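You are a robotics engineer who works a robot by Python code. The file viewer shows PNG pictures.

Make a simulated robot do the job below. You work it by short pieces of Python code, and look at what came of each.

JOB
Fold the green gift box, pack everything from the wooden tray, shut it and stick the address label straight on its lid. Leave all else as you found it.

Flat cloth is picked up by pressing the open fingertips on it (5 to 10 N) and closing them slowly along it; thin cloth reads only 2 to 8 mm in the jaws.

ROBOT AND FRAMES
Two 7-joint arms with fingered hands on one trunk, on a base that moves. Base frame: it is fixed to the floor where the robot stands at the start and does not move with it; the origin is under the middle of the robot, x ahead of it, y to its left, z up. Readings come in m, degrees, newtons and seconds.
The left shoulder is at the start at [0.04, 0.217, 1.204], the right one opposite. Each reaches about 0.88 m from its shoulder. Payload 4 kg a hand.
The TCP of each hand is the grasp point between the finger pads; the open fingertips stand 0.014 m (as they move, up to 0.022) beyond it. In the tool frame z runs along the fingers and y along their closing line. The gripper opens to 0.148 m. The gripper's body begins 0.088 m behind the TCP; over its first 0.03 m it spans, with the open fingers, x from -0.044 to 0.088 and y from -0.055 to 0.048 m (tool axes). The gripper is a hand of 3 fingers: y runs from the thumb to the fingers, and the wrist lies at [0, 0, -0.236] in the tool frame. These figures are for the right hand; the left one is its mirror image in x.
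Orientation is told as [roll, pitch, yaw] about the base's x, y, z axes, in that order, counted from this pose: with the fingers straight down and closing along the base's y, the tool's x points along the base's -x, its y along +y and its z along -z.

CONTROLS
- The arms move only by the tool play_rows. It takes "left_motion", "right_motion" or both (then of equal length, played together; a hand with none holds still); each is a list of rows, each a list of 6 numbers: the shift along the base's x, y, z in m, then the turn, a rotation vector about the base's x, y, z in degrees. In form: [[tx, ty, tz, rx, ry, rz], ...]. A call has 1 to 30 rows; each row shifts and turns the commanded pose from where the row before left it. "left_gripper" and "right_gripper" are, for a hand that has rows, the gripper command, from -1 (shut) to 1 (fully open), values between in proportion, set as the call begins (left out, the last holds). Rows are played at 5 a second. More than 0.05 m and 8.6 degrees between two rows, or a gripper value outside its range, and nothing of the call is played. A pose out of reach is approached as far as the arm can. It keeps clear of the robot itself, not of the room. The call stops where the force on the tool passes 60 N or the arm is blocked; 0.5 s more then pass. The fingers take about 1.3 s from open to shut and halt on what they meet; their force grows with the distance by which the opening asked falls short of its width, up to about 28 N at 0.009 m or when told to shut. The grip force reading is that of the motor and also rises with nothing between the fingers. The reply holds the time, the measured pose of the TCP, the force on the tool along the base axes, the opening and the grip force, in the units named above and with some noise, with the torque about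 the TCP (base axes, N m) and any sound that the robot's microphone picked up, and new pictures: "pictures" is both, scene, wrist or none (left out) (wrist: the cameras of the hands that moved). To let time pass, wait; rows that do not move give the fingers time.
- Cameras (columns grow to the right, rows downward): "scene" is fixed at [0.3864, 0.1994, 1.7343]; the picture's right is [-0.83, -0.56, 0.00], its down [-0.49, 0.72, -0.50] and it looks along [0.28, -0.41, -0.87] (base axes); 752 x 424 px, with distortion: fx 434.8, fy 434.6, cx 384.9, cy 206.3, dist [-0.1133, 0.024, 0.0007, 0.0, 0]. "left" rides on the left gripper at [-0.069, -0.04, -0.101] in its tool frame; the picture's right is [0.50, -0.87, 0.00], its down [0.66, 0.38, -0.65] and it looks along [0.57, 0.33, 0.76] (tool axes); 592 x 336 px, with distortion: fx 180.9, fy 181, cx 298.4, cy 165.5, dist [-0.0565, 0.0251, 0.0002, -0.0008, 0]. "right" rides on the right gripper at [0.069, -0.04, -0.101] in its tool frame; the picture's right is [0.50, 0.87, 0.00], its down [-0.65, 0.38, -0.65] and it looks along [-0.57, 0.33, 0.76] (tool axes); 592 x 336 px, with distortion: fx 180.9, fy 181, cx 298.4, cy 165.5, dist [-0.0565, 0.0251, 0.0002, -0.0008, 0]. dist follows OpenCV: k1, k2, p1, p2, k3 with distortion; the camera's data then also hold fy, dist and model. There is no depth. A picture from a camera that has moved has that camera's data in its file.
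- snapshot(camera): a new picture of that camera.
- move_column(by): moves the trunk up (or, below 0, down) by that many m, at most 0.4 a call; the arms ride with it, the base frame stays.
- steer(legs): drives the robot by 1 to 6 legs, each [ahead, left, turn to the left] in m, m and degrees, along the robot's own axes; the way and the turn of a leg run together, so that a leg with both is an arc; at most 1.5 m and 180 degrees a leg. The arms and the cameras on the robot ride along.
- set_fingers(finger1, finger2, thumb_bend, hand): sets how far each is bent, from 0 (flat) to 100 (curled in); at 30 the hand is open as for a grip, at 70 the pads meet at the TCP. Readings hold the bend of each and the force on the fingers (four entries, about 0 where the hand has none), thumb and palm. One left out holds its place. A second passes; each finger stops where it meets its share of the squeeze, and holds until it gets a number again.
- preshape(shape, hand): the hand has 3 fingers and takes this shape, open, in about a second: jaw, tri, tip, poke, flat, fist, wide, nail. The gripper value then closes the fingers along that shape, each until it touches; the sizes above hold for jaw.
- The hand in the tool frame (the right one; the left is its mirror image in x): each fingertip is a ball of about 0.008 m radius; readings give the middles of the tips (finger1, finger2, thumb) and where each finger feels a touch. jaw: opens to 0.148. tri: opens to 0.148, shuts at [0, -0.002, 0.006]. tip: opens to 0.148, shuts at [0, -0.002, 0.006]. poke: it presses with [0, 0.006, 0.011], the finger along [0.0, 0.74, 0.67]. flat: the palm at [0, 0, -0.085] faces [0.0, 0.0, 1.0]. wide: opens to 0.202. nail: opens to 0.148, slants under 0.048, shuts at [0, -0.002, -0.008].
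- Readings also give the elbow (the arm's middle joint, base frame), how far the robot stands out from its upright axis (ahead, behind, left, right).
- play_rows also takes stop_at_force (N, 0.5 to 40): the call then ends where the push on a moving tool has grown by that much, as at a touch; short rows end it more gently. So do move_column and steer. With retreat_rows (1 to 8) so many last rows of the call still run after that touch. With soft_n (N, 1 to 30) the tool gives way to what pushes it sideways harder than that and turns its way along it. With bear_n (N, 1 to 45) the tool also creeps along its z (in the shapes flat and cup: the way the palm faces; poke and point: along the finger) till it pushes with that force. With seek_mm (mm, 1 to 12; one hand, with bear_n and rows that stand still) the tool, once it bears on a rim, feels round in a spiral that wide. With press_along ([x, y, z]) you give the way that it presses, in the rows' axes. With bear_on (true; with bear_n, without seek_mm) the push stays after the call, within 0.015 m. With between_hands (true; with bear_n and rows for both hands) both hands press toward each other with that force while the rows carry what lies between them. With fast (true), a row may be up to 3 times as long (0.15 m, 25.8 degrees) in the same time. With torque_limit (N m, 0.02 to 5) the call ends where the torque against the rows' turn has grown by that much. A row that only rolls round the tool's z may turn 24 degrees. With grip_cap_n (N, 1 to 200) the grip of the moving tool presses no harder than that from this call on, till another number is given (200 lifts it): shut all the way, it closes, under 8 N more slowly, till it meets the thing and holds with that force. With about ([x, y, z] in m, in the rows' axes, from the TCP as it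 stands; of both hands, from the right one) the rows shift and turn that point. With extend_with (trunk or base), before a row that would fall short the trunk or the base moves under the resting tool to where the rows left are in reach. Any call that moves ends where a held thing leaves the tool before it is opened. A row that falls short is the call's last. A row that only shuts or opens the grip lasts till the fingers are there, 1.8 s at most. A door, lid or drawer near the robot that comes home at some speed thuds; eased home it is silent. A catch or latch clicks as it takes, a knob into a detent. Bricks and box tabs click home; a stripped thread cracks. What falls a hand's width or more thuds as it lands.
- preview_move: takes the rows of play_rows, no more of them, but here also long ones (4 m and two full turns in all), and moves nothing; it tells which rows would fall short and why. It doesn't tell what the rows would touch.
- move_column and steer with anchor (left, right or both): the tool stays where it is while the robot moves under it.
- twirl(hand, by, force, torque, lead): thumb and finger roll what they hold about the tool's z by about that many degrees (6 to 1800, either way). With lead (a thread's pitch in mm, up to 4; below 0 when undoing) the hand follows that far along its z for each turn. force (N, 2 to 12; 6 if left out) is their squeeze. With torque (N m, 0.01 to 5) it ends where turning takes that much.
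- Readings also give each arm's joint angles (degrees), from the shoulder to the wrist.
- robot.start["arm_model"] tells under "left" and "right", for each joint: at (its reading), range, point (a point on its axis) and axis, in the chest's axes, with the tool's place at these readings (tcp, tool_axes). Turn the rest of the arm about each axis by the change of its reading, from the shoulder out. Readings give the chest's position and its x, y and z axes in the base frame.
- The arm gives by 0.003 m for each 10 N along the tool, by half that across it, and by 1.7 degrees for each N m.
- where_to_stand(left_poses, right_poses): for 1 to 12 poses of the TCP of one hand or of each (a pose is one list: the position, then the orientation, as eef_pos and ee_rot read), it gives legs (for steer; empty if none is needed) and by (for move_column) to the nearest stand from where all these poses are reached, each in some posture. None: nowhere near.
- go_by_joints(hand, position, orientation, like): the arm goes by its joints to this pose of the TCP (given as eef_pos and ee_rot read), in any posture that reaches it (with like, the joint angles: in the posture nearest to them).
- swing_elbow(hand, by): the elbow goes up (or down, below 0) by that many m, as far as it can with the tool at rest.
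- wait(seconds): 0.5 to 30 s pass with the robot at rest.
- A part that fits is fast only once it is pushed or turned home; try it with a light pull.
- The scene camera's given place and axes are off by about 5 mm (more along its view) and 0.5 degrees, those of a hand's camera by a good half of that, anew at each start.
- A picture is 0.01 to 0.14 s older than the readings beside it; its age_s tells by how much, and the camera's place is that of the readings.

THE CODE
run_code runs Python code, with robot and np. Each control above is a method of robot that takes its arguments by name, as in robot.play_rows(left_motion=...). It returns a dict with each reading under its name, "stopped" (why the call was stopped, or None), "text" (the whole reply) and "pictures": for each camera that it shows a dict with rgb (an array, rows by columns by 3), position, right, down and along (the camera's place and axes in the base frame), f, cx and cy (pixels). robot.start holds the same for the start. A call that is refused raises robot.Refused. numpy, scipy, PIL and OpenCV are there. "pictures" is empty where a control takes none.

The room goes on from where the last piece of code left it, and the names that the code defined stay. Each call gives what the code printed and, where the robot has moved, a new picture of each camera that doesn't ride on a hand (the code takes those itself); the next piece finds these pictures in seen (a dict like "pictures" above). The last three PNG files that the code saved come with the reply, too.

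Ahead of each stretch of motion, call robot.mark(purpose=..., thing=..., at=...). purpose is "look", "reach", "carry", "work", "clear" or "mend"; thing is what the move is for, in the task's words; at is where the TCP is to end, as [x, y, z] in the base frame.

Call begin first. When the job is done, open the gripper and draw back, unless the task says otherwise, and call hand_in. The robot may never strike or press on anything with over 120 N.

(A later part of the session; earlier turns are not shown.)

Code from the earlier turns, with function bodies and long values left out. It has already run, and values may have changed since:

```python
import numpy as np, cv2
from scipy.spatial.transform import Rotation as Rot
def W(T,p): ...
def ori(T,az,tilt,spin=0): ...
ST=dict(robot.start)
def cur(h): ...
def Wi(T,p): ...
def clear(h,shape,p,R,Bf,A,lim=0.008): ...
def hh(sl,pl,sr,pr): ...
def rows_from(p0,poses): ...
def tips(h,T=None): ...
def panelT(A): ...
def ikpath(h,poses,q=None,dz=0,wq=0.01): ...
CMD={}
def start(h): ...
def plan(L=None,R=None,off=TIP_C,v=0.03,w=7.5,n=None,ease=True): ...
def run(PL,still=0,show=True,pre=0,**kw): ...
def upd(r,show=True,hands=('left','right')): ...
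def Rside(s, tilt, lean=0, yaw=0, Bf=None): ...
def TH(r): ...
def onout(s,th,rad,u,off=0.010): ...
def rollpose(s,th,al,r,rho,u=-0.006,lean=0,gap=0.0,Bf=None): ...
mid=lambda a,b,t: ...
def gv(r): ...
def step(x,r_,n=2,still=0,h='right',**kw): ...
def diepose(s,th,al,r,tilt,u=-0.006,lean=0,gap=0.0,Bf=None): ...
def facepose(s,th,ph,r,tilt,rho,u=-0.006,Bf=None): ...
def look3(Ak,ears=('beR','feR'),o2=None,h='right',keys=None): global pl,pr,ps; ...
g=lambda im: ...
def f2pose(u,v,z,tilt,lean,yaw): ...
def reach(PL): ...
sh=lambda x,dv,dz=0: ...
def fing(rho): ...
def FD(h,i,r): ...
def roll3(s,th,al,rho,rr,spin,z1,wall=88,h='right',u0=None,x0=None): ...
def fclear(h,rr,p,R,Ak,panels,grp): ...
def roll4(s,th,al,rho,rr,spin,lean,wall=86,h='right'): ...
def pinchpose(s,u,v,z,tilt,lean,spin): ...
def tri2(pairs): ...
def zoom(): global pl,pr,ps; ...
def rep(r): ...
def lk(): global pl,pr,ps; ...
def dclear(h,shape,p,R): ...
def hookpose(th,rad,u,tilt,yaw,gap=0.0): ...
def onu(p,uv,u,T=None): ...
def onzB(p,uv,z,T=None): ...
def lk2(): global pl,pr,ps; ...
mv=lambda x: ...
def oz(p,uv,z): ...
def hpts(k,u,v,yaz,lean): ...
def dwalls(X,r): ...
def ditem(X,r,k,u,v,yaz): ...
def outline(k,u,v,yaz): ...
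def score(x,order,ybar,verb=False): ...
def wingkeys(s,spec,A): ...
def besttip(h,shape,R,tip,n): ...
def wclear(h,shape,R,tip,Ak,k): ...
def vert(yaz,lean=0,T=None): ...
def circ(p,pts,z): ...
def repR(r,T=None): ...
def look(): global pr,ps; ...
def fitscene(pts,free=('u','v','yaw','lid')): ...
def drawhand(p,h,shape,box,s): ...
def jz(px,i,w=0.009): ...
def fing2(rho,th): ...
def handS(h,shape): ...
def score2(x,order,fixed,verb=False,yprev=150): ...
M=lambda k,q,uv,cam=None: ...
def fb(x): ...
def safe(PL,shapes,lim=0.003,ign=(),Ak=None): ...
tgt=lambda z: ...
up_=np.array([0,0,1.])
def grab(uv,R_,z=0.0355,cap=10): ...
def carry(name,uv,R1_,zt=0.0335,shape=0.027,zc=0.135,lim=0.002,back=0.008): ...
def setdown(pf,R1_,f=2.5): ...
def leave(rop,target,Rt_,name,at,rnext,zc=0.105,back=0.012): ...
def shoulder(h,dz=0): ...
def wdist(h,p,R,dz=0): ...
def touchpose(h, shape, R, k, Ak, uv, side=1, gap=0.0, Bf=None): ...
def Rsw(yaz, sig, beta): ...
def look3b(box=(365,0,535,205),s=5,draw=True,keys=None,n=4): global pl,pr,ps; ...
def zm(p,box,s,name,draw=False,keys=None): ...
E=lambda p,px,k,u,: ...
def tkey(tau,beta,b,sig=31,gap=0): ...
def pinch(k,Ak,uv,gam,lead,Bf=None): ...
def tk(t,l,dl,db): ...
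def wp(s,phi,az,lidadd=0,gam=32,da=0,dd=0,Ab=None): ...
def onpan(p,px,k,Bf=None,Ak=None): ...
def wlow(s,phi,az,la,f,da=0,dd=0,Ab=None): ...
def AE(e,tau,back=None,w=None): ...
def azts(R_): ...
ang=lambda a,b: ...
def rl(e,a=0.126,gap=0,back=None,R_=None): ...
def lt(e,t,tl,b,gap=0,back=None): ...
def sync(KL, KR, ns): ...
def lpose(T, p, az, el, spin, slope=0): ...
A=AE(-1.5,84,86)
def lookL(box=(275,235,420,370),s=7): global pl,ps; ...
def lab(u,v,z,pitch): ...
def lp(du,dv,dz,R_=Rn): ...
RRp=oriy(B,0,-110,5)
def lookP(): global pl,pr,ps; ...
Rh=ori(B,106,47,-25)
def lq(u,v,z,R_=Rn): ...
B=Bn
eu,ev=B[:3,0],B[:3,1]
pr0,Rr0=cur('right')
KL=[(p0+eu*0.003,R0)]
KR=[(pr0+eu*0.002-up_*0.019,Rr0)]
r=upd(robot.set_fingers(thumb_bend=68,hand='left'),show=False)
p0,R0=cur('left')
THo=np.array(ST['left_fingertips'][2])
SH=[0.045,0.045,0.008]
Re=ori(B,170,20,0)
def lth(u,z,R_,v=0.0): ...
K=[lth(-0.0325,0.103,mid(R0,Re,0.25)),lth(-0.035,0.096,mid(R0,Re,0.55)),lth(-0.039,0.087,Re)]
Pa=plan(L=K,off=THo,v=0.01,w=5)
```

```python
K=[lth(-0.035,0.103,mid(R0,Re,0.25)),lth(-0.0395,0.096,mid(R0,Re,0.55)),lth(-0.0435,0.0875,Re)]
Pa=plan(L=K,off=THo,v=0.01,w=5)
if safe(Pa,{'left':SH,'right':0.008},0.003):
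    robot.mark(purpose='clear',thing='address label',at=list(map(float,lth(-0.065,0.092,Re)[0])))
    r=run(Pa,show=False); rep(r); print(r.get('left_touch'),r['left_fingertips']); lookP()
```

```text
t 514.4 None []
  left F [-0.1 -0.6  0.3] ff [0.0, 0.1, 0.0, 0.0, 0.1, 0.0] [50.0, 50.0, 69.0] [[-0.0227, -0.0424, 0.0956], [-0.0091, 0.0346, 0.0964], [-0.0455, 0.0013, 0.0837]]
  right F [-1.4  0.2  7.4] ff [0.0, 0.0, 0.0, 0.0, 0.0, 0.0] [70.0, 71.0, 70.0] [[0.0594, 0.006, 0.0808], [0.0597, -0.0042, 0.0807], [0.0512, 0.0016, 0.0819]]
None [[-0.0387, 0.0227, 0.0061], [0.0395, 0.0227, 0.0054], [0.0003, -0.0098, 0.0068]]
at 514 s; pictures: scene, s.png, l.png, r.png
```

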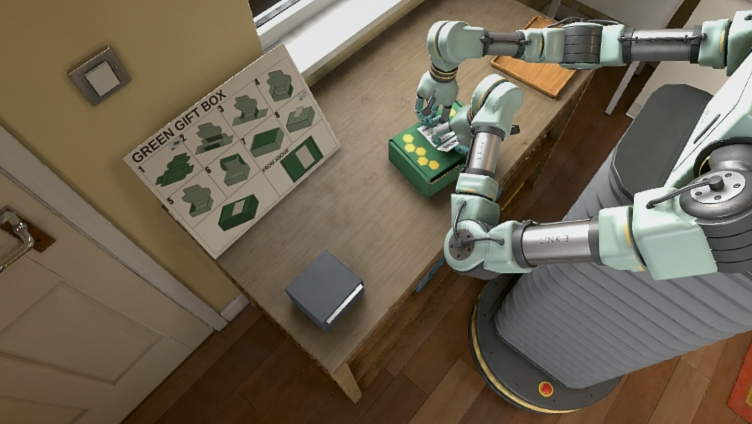

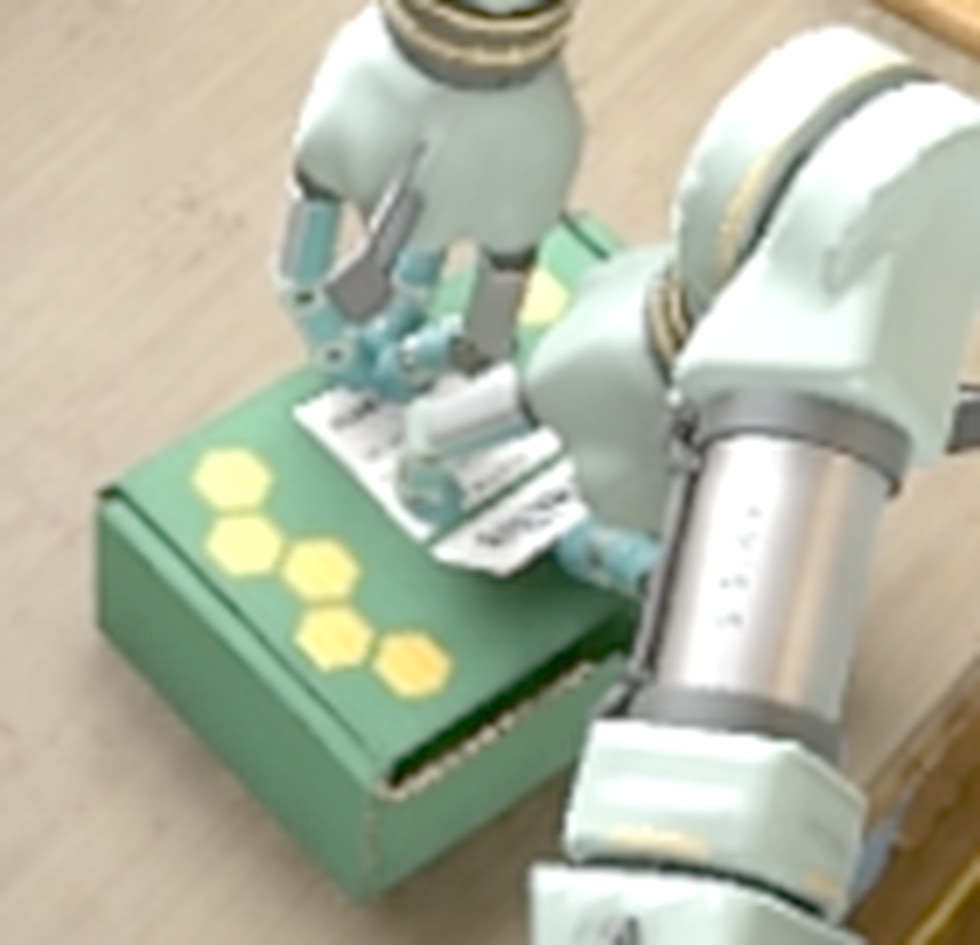

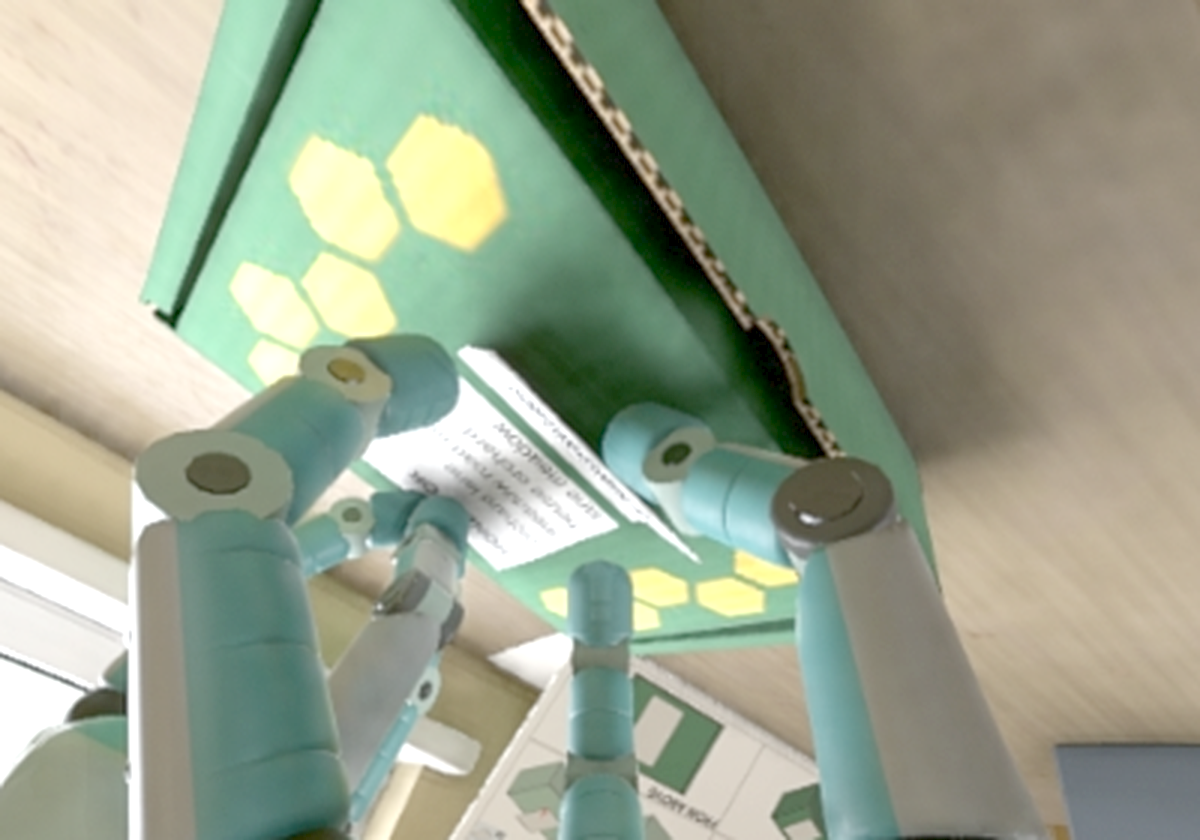

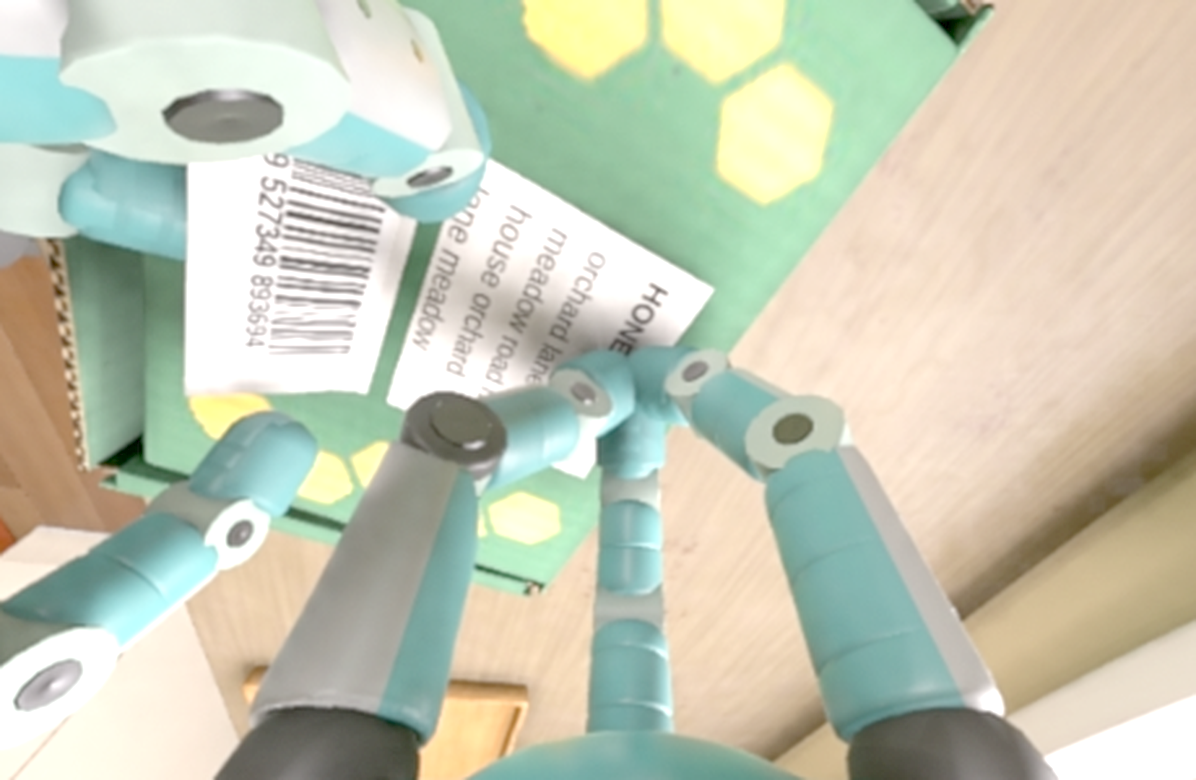

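```python
import inspect
lookP()
```

```text
at 514 s; pictures: s.png, l.png, r.png
```

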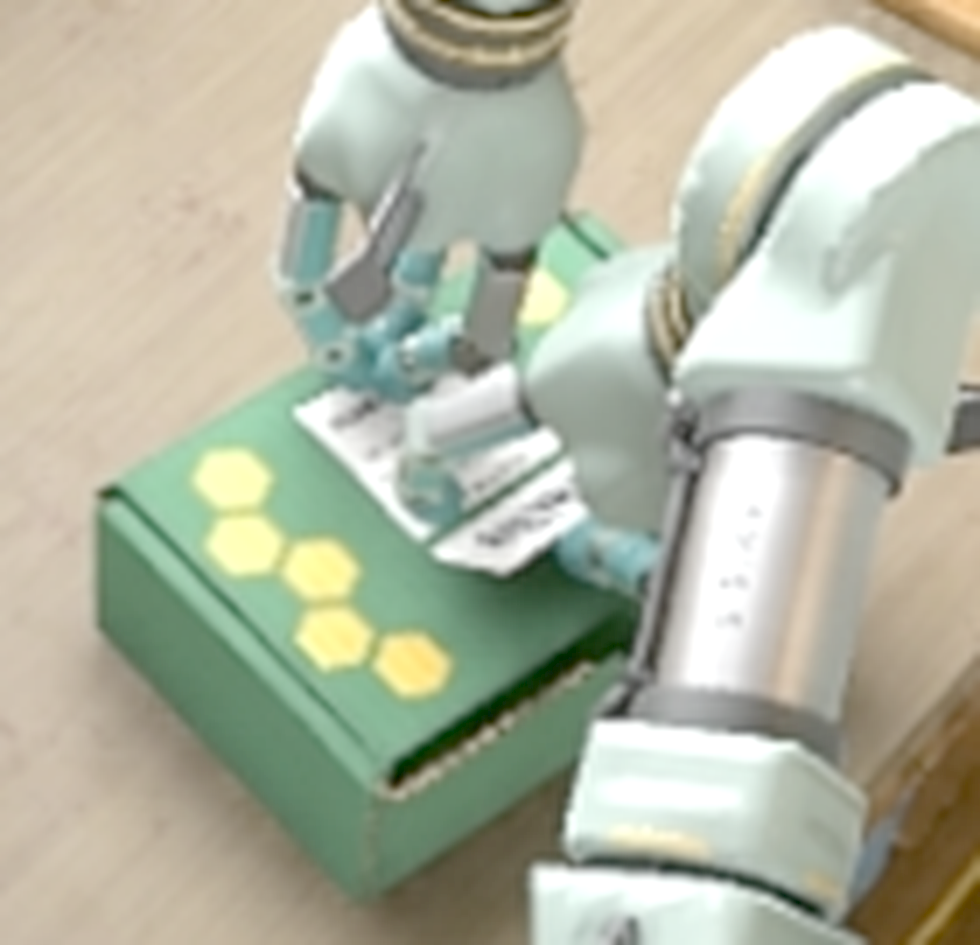

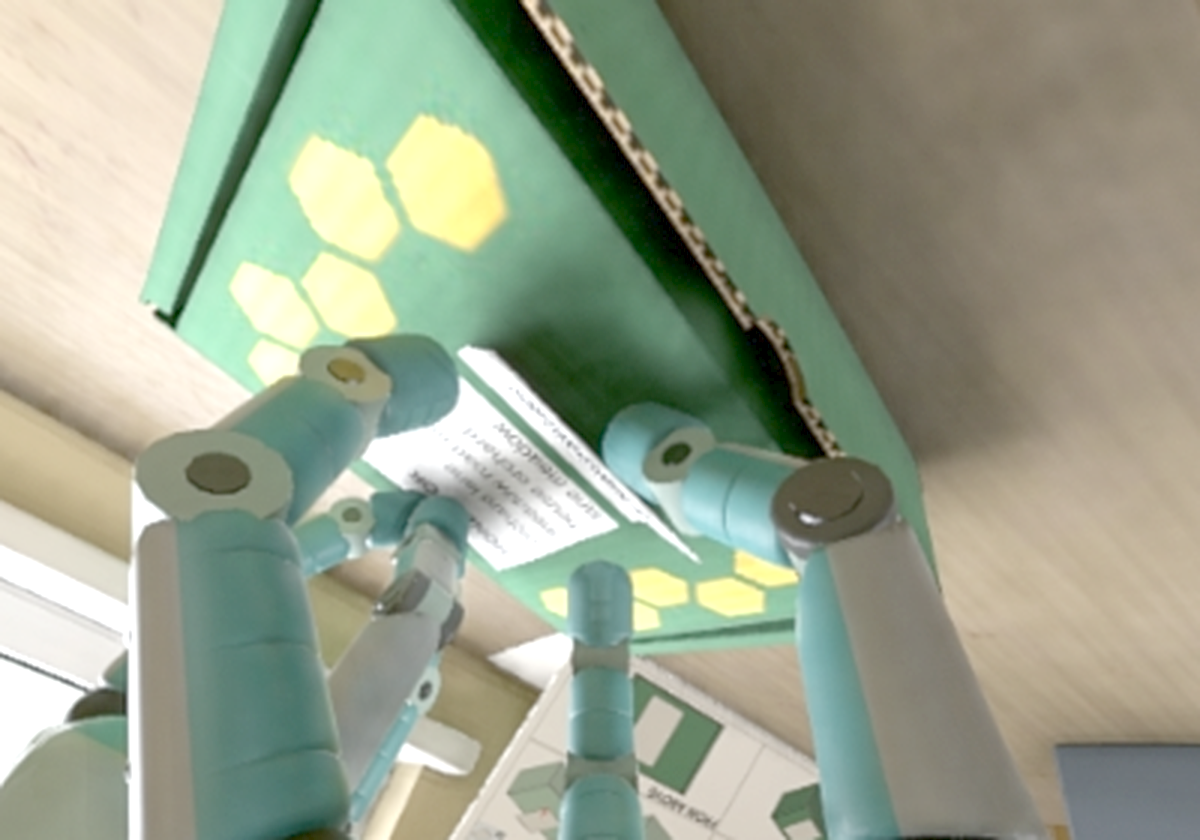

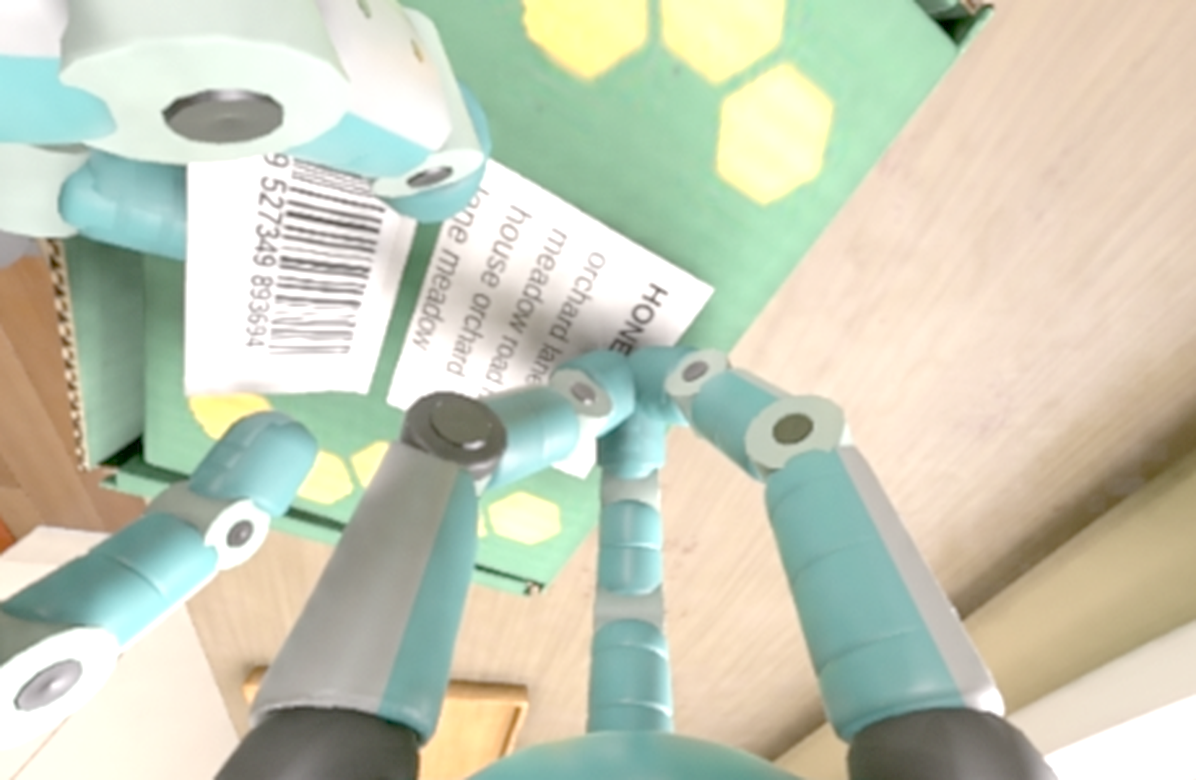

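```python
K=[lth(-0.062,0.086,Re)]
PL=plan(L=K,v=0.005)
print(len(PL['left']), safe(PL,{'left':SH,'right':0.0},0.002))
print(tips('left',B))
```

```text
6 True
[[-0.0227 -0.0424  0.0956]
 [-0.0091  0.0346  0.0964]
 [-0.0455  0.0013  0.0837]]
at 514 s; pictures: scene
```

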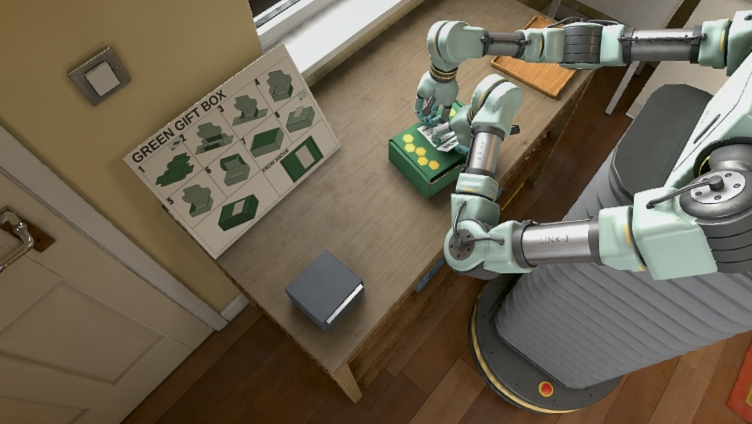

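```python
robot.mark(purpose='clear',thing='address label',at=K[-1][0].round(3).tolist())
r=run(PL,stop_at_force=2.5); rep(r); lookP()
```

```text
t 516.1 stopped: None
  left tbl [0.1001 0.1007 0.093 ] F [-0.4, -0.7, -0.7] gap 0.0367 ff [0.0, 0.0, 0.1, 0.0, 0.0, 0.0] q [  40   22  -56  113   77 -122   84]
  right tbl [0.2123 0.0789 0.087 ] F [-0.4, 0.3, 7.5] gap 0.0 ff [0.0, 0.0, 0.0, 0.1, 0.0, 0.0] q [  60   -4  -56   54   82 -112   95]
   err left [-0.1 -1.2  0.2] [-0.3  0.4  0.3]
t 516.1 None []
  left F [-0.2 -0.8 -0.7] ff [0.0, 0.0, 0.1, 0.0, 0.0, 0.0] [50.0, 50.0, 68.0] [[-0.0423, -0.0438, 0.0952], [-0.0293, 0.0334, 0.0953], [-0.0667, 0.0002, 0.084]]
  right F [-0.5  0.2  7.5] ff [0.0, 0.0, 0.0, 0.1, 0.0, 0.0] [70.0, 71.0, 70.0] [[0.0594, 0.006, 0.0808], [0.0597, -0.0041, 0.0807], [0.0512, 0.0016, 0.0819]]
at 516 s; pictures: scene, s.png, l.png, r.png
```

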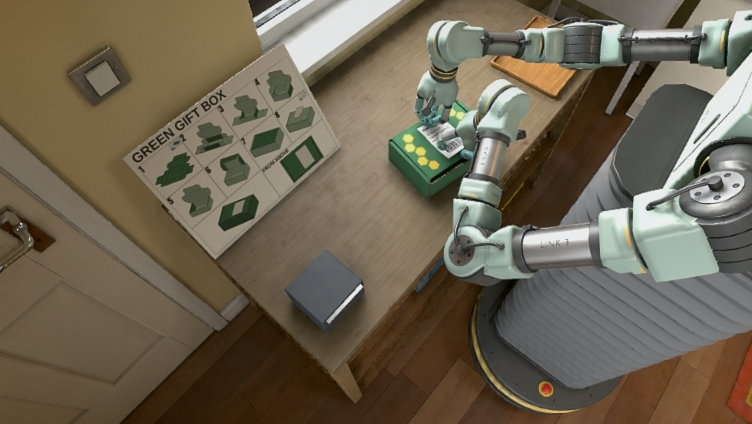

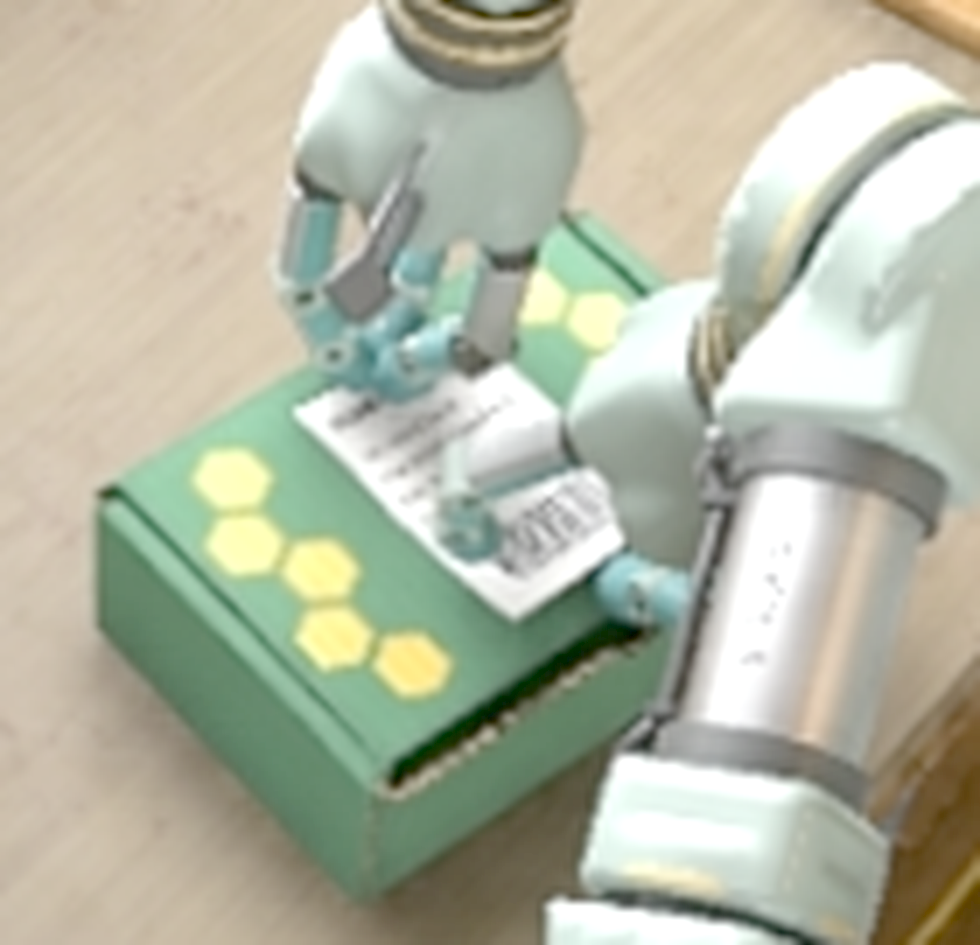

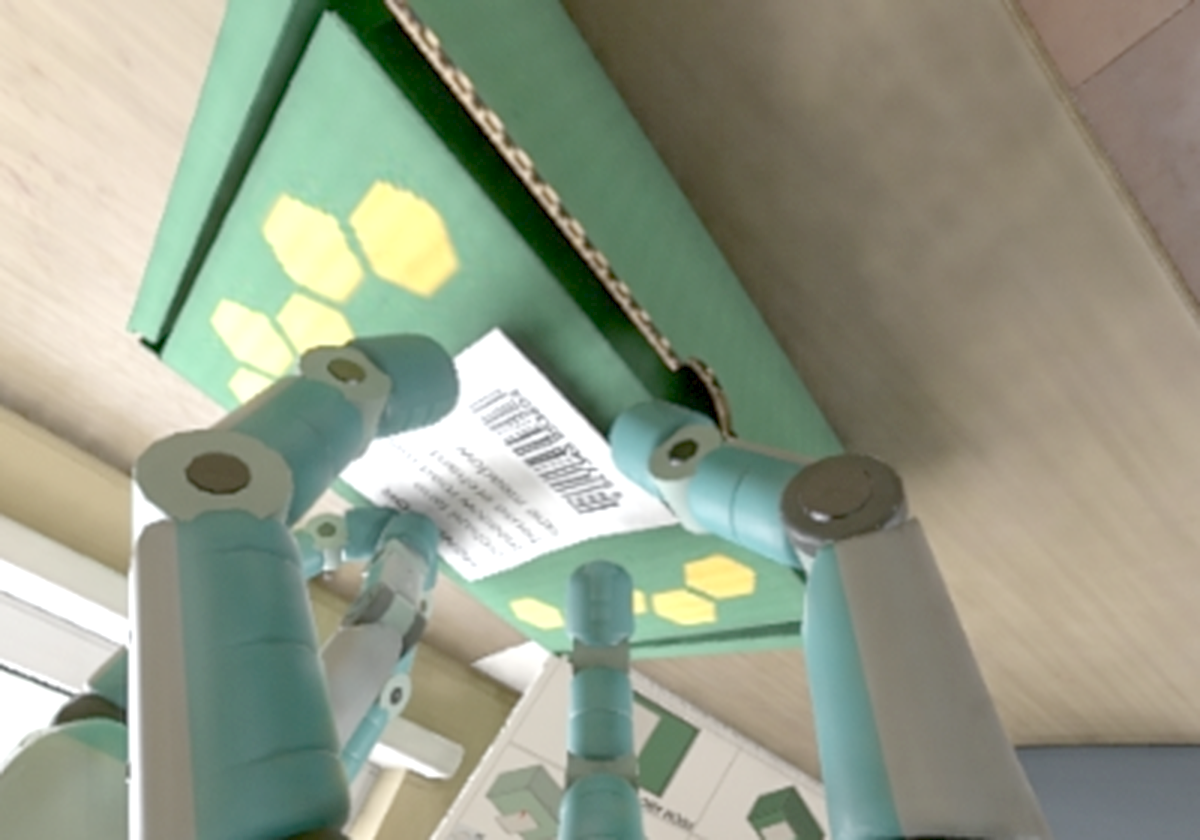

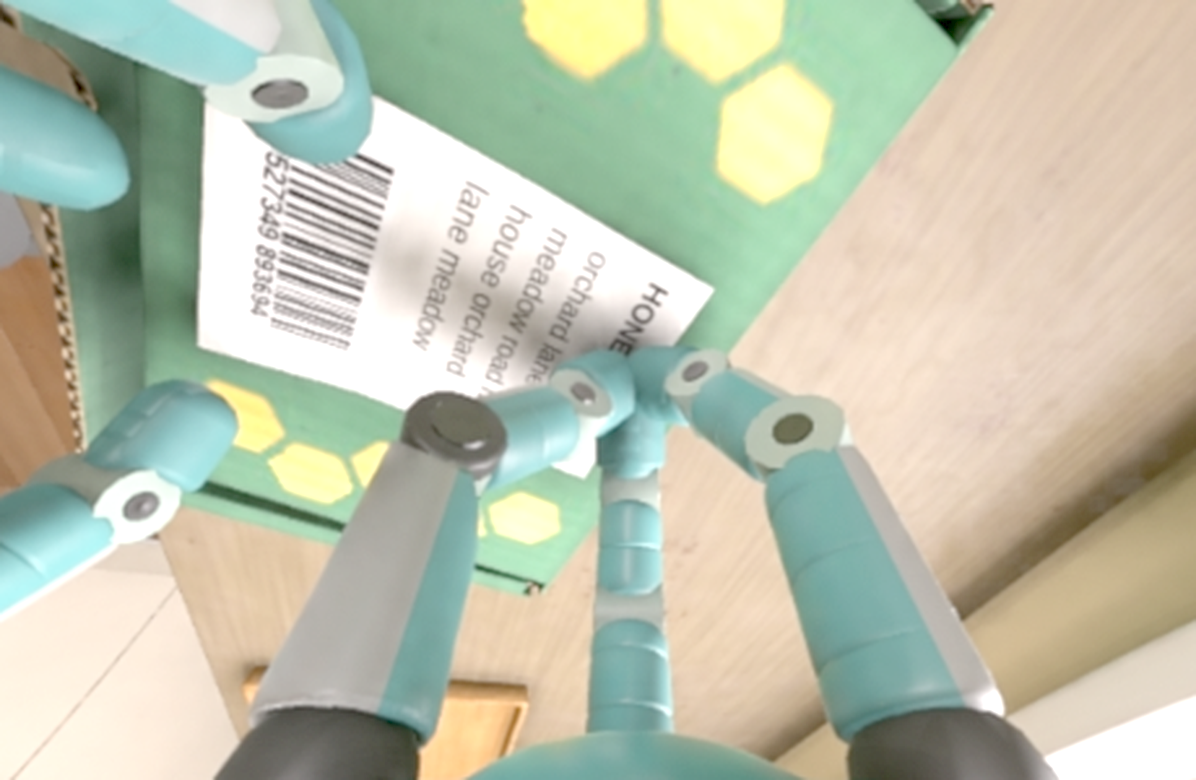

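```python
print(A)
print(panelT(A).keys())
PH,nm,uv,s=touchpose('left',0.0,Rh,'lid',A,(0.147+0.088,0.083),gap=0.0)
print(Wi(B,PH[0]),nm,uv,s)
print(Wi(B,cur('left')[0]), np.degrees(Rot.from_matrix(Rh@cur('left')[1].T).magnitude()))
print(Wi(B,cur('right')[0]))
```

```text
{'back': 86, 'lid': 95.5, 'wR': 88.0, 'front': 86, 'iR': 180, 'beR': 92, 'feR': 92, 'oR': 90, 'beL': 90, 'feL': 90, 'oL': 90, 'iL': 180, 'tuck': 84, 'wL': 88.0}
dict_keys(['base', 'front', 'back', 'lid', 'tuck', 'feL', 'beL', 'wL', 'oL', 'sL', 'iL', 'feR', 'beR', 'wR', 'oR', 'sR', 'iR'])
[-0.01035216  0.08720959  0.08260751] f1tip [0.235 0.083] 0.009
[-0.05883616 -0.00169265  0.09297653] 51.27203840851417
[0.05544604 0.00058745 0.08697653]
at 516 s; pictures: none, as the robot has not moved
```

```python
p0,R0=cur('left')
Rm_=mid(R0,Rh,0.25) if 'mid' in globals() and len(inspect.signature(mid).parameters)>=3 else None
K=[(W(B,[-0.060,0.012,0.112]),Rot.from_rotvec(0.15*Rot.from_matrix(Rh@R0.T).as_rotvec()).as_matrix()@R0),
   (W(B,[-0.035,0.06,0.115]),Rot.from_rotvec(0.65*Rot.from_matrix(Rh@R0.T).as_rotvec()).as_matrix()@R0),
   (PH[0]+np.array([0,0,0.010]),Rh)]
PL=plan(L=K,v=0.02,w=7)
print(len(PL['left']))
print(safe({'left':PL['left'][:5]},{'left':SH,'right':0.0},0.003), safe(PL,{'left':0.0,'right':0.0},0.003))
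print(robot.preview_move(left_motion=rows_from(start('left'),PL['left']))['text'][:600])
```

```text
9
True True
every row is in reach
left fingertips at the last pose, as now bent (base frame): [[0.632, -0.37, 0.939], [0.704, -0.35, 0.915], [0.655, -0.338, 0.905]]
at 516 s; pictures: scene
```

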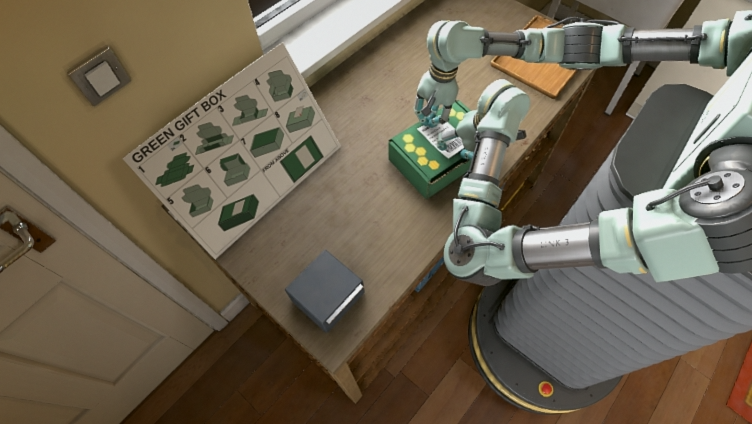

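```python
robot.mark(purpose='reach',thing='green gift box',at=PH[0].round(3).tolist())
r=run(PL,left_gripper=-1); rep(r)
if not r['stopped']:
    PL2={'left':[(PH[0]+np.array([0,0,z]),Rh) for z in (0.006,0.002,-0.001,-0.004,-0.007)]}
    r=run(PL2,stop_at_force=4.5); rep(r)
lookP()
```

```text
t 518.6 stopped: None
  left tbl [0.1665 0.1781 0.0927] F [0.0, 0.4, 0.1] gap 0.0 ff [0.1, 0.0, 0.1, 0.1, 0.1, 0.0] q [ 37  30 -32  78 112 -94 -14]
  right tbl [0.2123 0.0789 0.087 ] F [-0.1, -0.3, 7.1] gap 0.0 ff [0.0, 0.0, 0.0, 0.0, 0.1, 0.0] q [  60   -4  -56   54   82 -112   95]
   err left [0.2 0.6 0.1] [ 0.2 -0.1  0.2]
t 518.6 None []
  left F [-0.1  0.4  0.1] ff [0.1, 0.0, 0.1, 0.1, 0.1, 0.0] [68.0, 68.0, 70.0] [[-0.0127, 0.0743, 0.0948], [0.0036, 0.0856, 0.0889], [-0.0114, 0.0868, 0.0857]]
  right F [ 0.  -0.3  7.1] ff [0.0, 0.0, 0.0, 0.0, 0.1, 0.0] [70.0, 71.0, 70.0] [[0.0594, 0.006, 0.0808], [0.0597, -0.0042, 0.0807], [0.0512, 0.0016, 0.0819]]
t 520.1 stopped: stopped in row 5 (left hand): the force on the tool changed by as much as was asked; the commanded pose now lies on the row's line, as far along as the tool got
  left tbl [0.166  0.177  0.0835] F [-0.8, -0.1, 2.3] gap 0.0 ff [0.0, 0.0, 0.0, 0.0, 0.0, 0.1] q [ 37  29 -32  76 112 -94 -16]
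  right tbl [0.2125 0.0789 0.0871] F [-0.4, 0.2, 1.7] gap 0.0 ff [0.0, 0.0, 0.0, 0.0, 0.1, 0.1] q [  60   -4  -56   55   82 -112   95]
  > stopped in row 5 (left hand): the force on the tool changed by as much as was asked; the commanded pose now lies on the row's line, as far along as the tool got
   err left [-0.2 -0.5  7.9] [ 0.2 -0.1 -0.4]
t 520.1 stopped in row 5 (left hand): the force on the tool changed by as much as was asked; the commanded pose now lies on the row's line, as far along as the tool got ["stopped in row 5 (left hand): the force on the tool changed by as much as was asked; the commanded pose now lies on the row's line, as far along as the tool got"]
  left F [-0.7 -0.3  2.3] ff [0.0, 0.0, 0.0, 0.0, 0.0, 0.1] [70.0, 70.0, 70.0] [[-0.0111, 0.0771, 0.0846], [-0.0014, 0.0833, 0.0808], [-0.0111, 0.0851, 0.0778]]
  right F [-0.4  0.1  1.7] ff [0.0, 0.0, 0.0, 0.0, 0.1, 0.1] [70.0, 71.0, 70.0] [[0.0597, 0.0059, 0.0805], [0.0599, -0.0041, 0.0808], [0.0514, 0.0017, 0.082]]
at 520 s; pictures: scene, s.png, l.png, r.png
```

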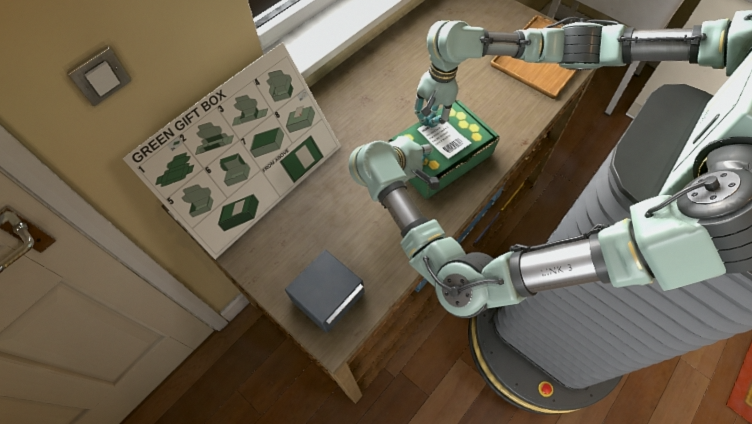

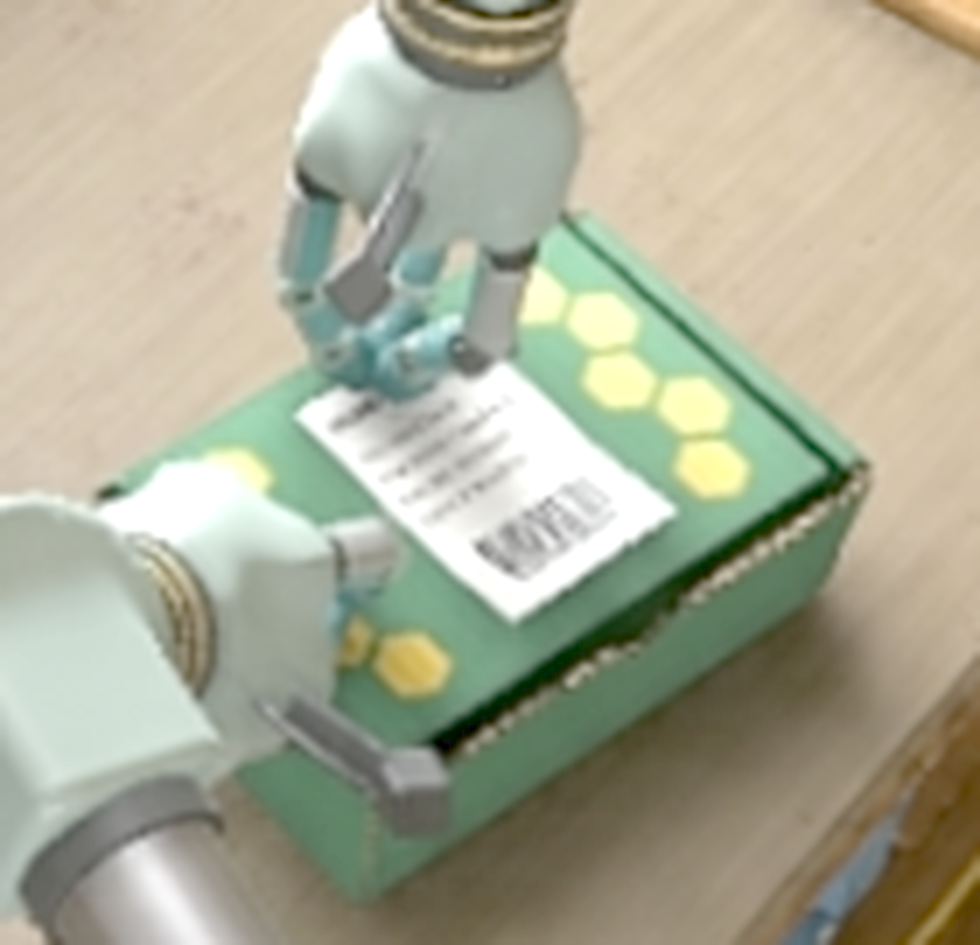

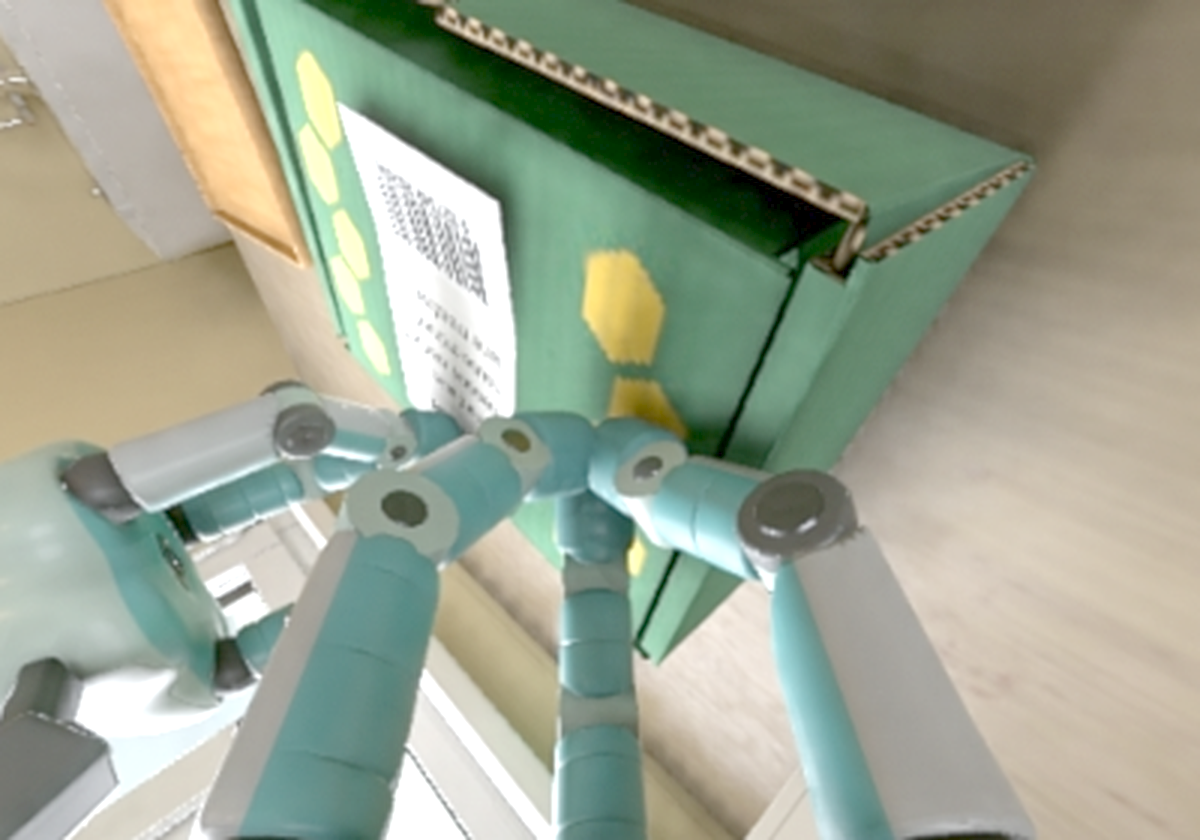

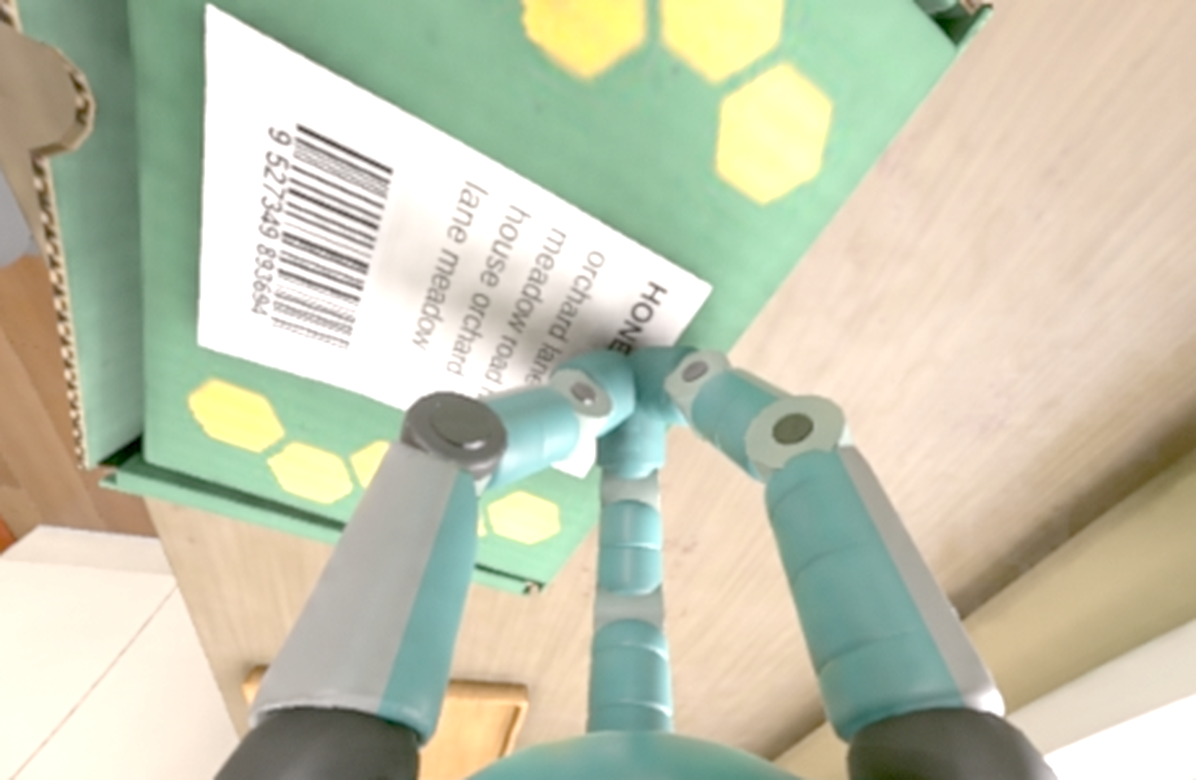

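```python
p0,R0=cur('right')
pe=W(B,[-0.040,-0.001,0.0845])
PLw=plan(R=[(pe,R0)],v=0.007)
print(len(PLw['right']), safe(PLw,{'left':0.0,'right':0.0},0.002,ign=[('lid','tip'),('lid','f1'),('lid','f2'),('lid','th')]))
print(min(hh(0.0,cur('left'),0.0,x) for x in PLw['right']))
```

```text
15 True
(29, 'f12', 'f12')
at 520 s; pictures: scene
```

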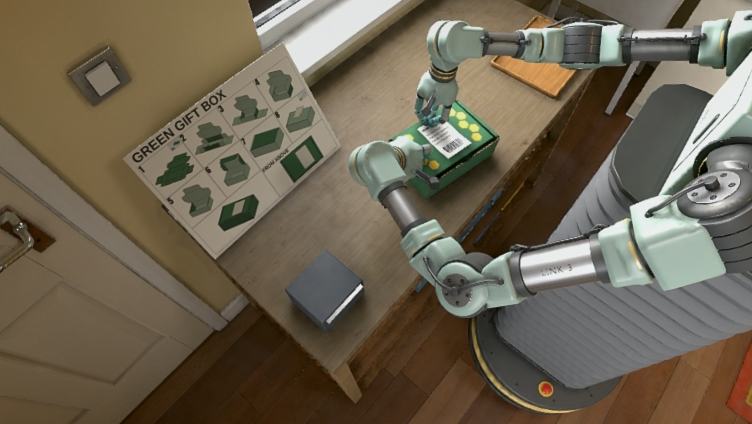

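```python
robot.mark(purpose='work',thing='green gift box',at=cur('left')[0].round(3).tolist())
r=upd(robot.play_rows(left_motion=[[0]*6]*3,bear_n=8,press_along=[0,0,-1],bear_on=True),True); rep(r)
CMD.pop('right',None)
pe=W(B,[-0.045,-0.001,0.0845])
PLw=plan(R=[(pe,RRp)],v=0.007)
ok=safe(PLw,{'left':0.0,'right':0.0},0.002,ign=[('lid','tip'),('lid','f1'),('lid','f2'),('lid','th')])
print(ok)
if ok and not r['stopped']:
    robot.mark(purpose='work',thing='address label',at=pe.round(3).tolist())
    r=run(PLw,pre=1,still=1,bear_n=4.5); rep(r)
lookP()
```

```text
t 520.9 stopped: None
  left tbl [0.1658 0.1771 0.0831] F [-1.5, -0.1, 6.9] gap 0.0 ff [0.1, 0.0, 0.1, 0.0, 0.0, 0.0] q [ 37  29 -32  76 112 -94 -16]
  right tbl [0.2123 0.0789 0.0872] F [0.6, 0.8, 2.2] gap 0.0 ff [0.0, 0.1, 0.0, 0.1, 0.0, 0.1] q [  60   -4  -56   55   82 -112   95]
  > left_mean force: [-0.04, 1.02, 3.64]
  > right_mean force: [-0.15, 0.29, 2.08]
t 520.9 None []
  left F [-1.4 -0.6  6.9] ff [0.1, 0.0, 0.1, 0.0, 0.0, 0.0] [70.0, 70.0, 70.0] [[-0.0113, 0.0771, 0.0842], [-0.0016, 0.0834, 0.0805], [-0.0113, 0.0852, 0.0774]]
  right F [0.3 0.9 2.2] ff [0.0, 0.1, 0.0, 0.1, 0.0, 0.1] [70.0, 71.0, 70.0] [[0.0595, 0.0058, 0.0806], [0.0597, -0.0042, 0.0809], [0.0512, 0.0016, 0.0821]]
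True
t 524.8 stopped: None
  left tbl [0.1658 0.1768 0.0828] F [-0.7, 1.3, 7.4] gap 0.0 ff [0.0, 0.0, 0.0, 0.0, 0.0, 0.1] q [ 37  29 -32  76 112 -94 -16]
  right tbl [0.1151 0.0978 0.0849] F [1.3, -0.1, 4.6] gap 0.0 ff [0.0, 0.0, 0.0, 0.1, 0.1, 0.0] q [  52    2  -62   82   89 -124  120]
   err right [ 1.3 -0.7  0.4] [ 0.1 -0.6 -0.1]
t 524.8 None []
  left F [-1.1  1.   7.4] ff [0.0, 0.0, 0.0, 0.0, 0.0, 0.1] [70.0, 70.0, 70.0] [[-0.0112, 0.0768, 0.0839], [-0.0015, 0.0831, 0.0802], [-0.0112, 0.0849, 0.0771]]
  right F [1.3 0.3 4.6] ff [0.0, 0.0, 0.0, 0.1, 0.1, 0.0] [70.0, 71.0, 70.0] [[-0.0394, 0.0038, 0.0784], [-0.0393, -0.0062, 0.0786], [-0.0477, -0.0004, 0.0798]]
at 525 s; pictures: scene, s.png, l.png, r.png
```

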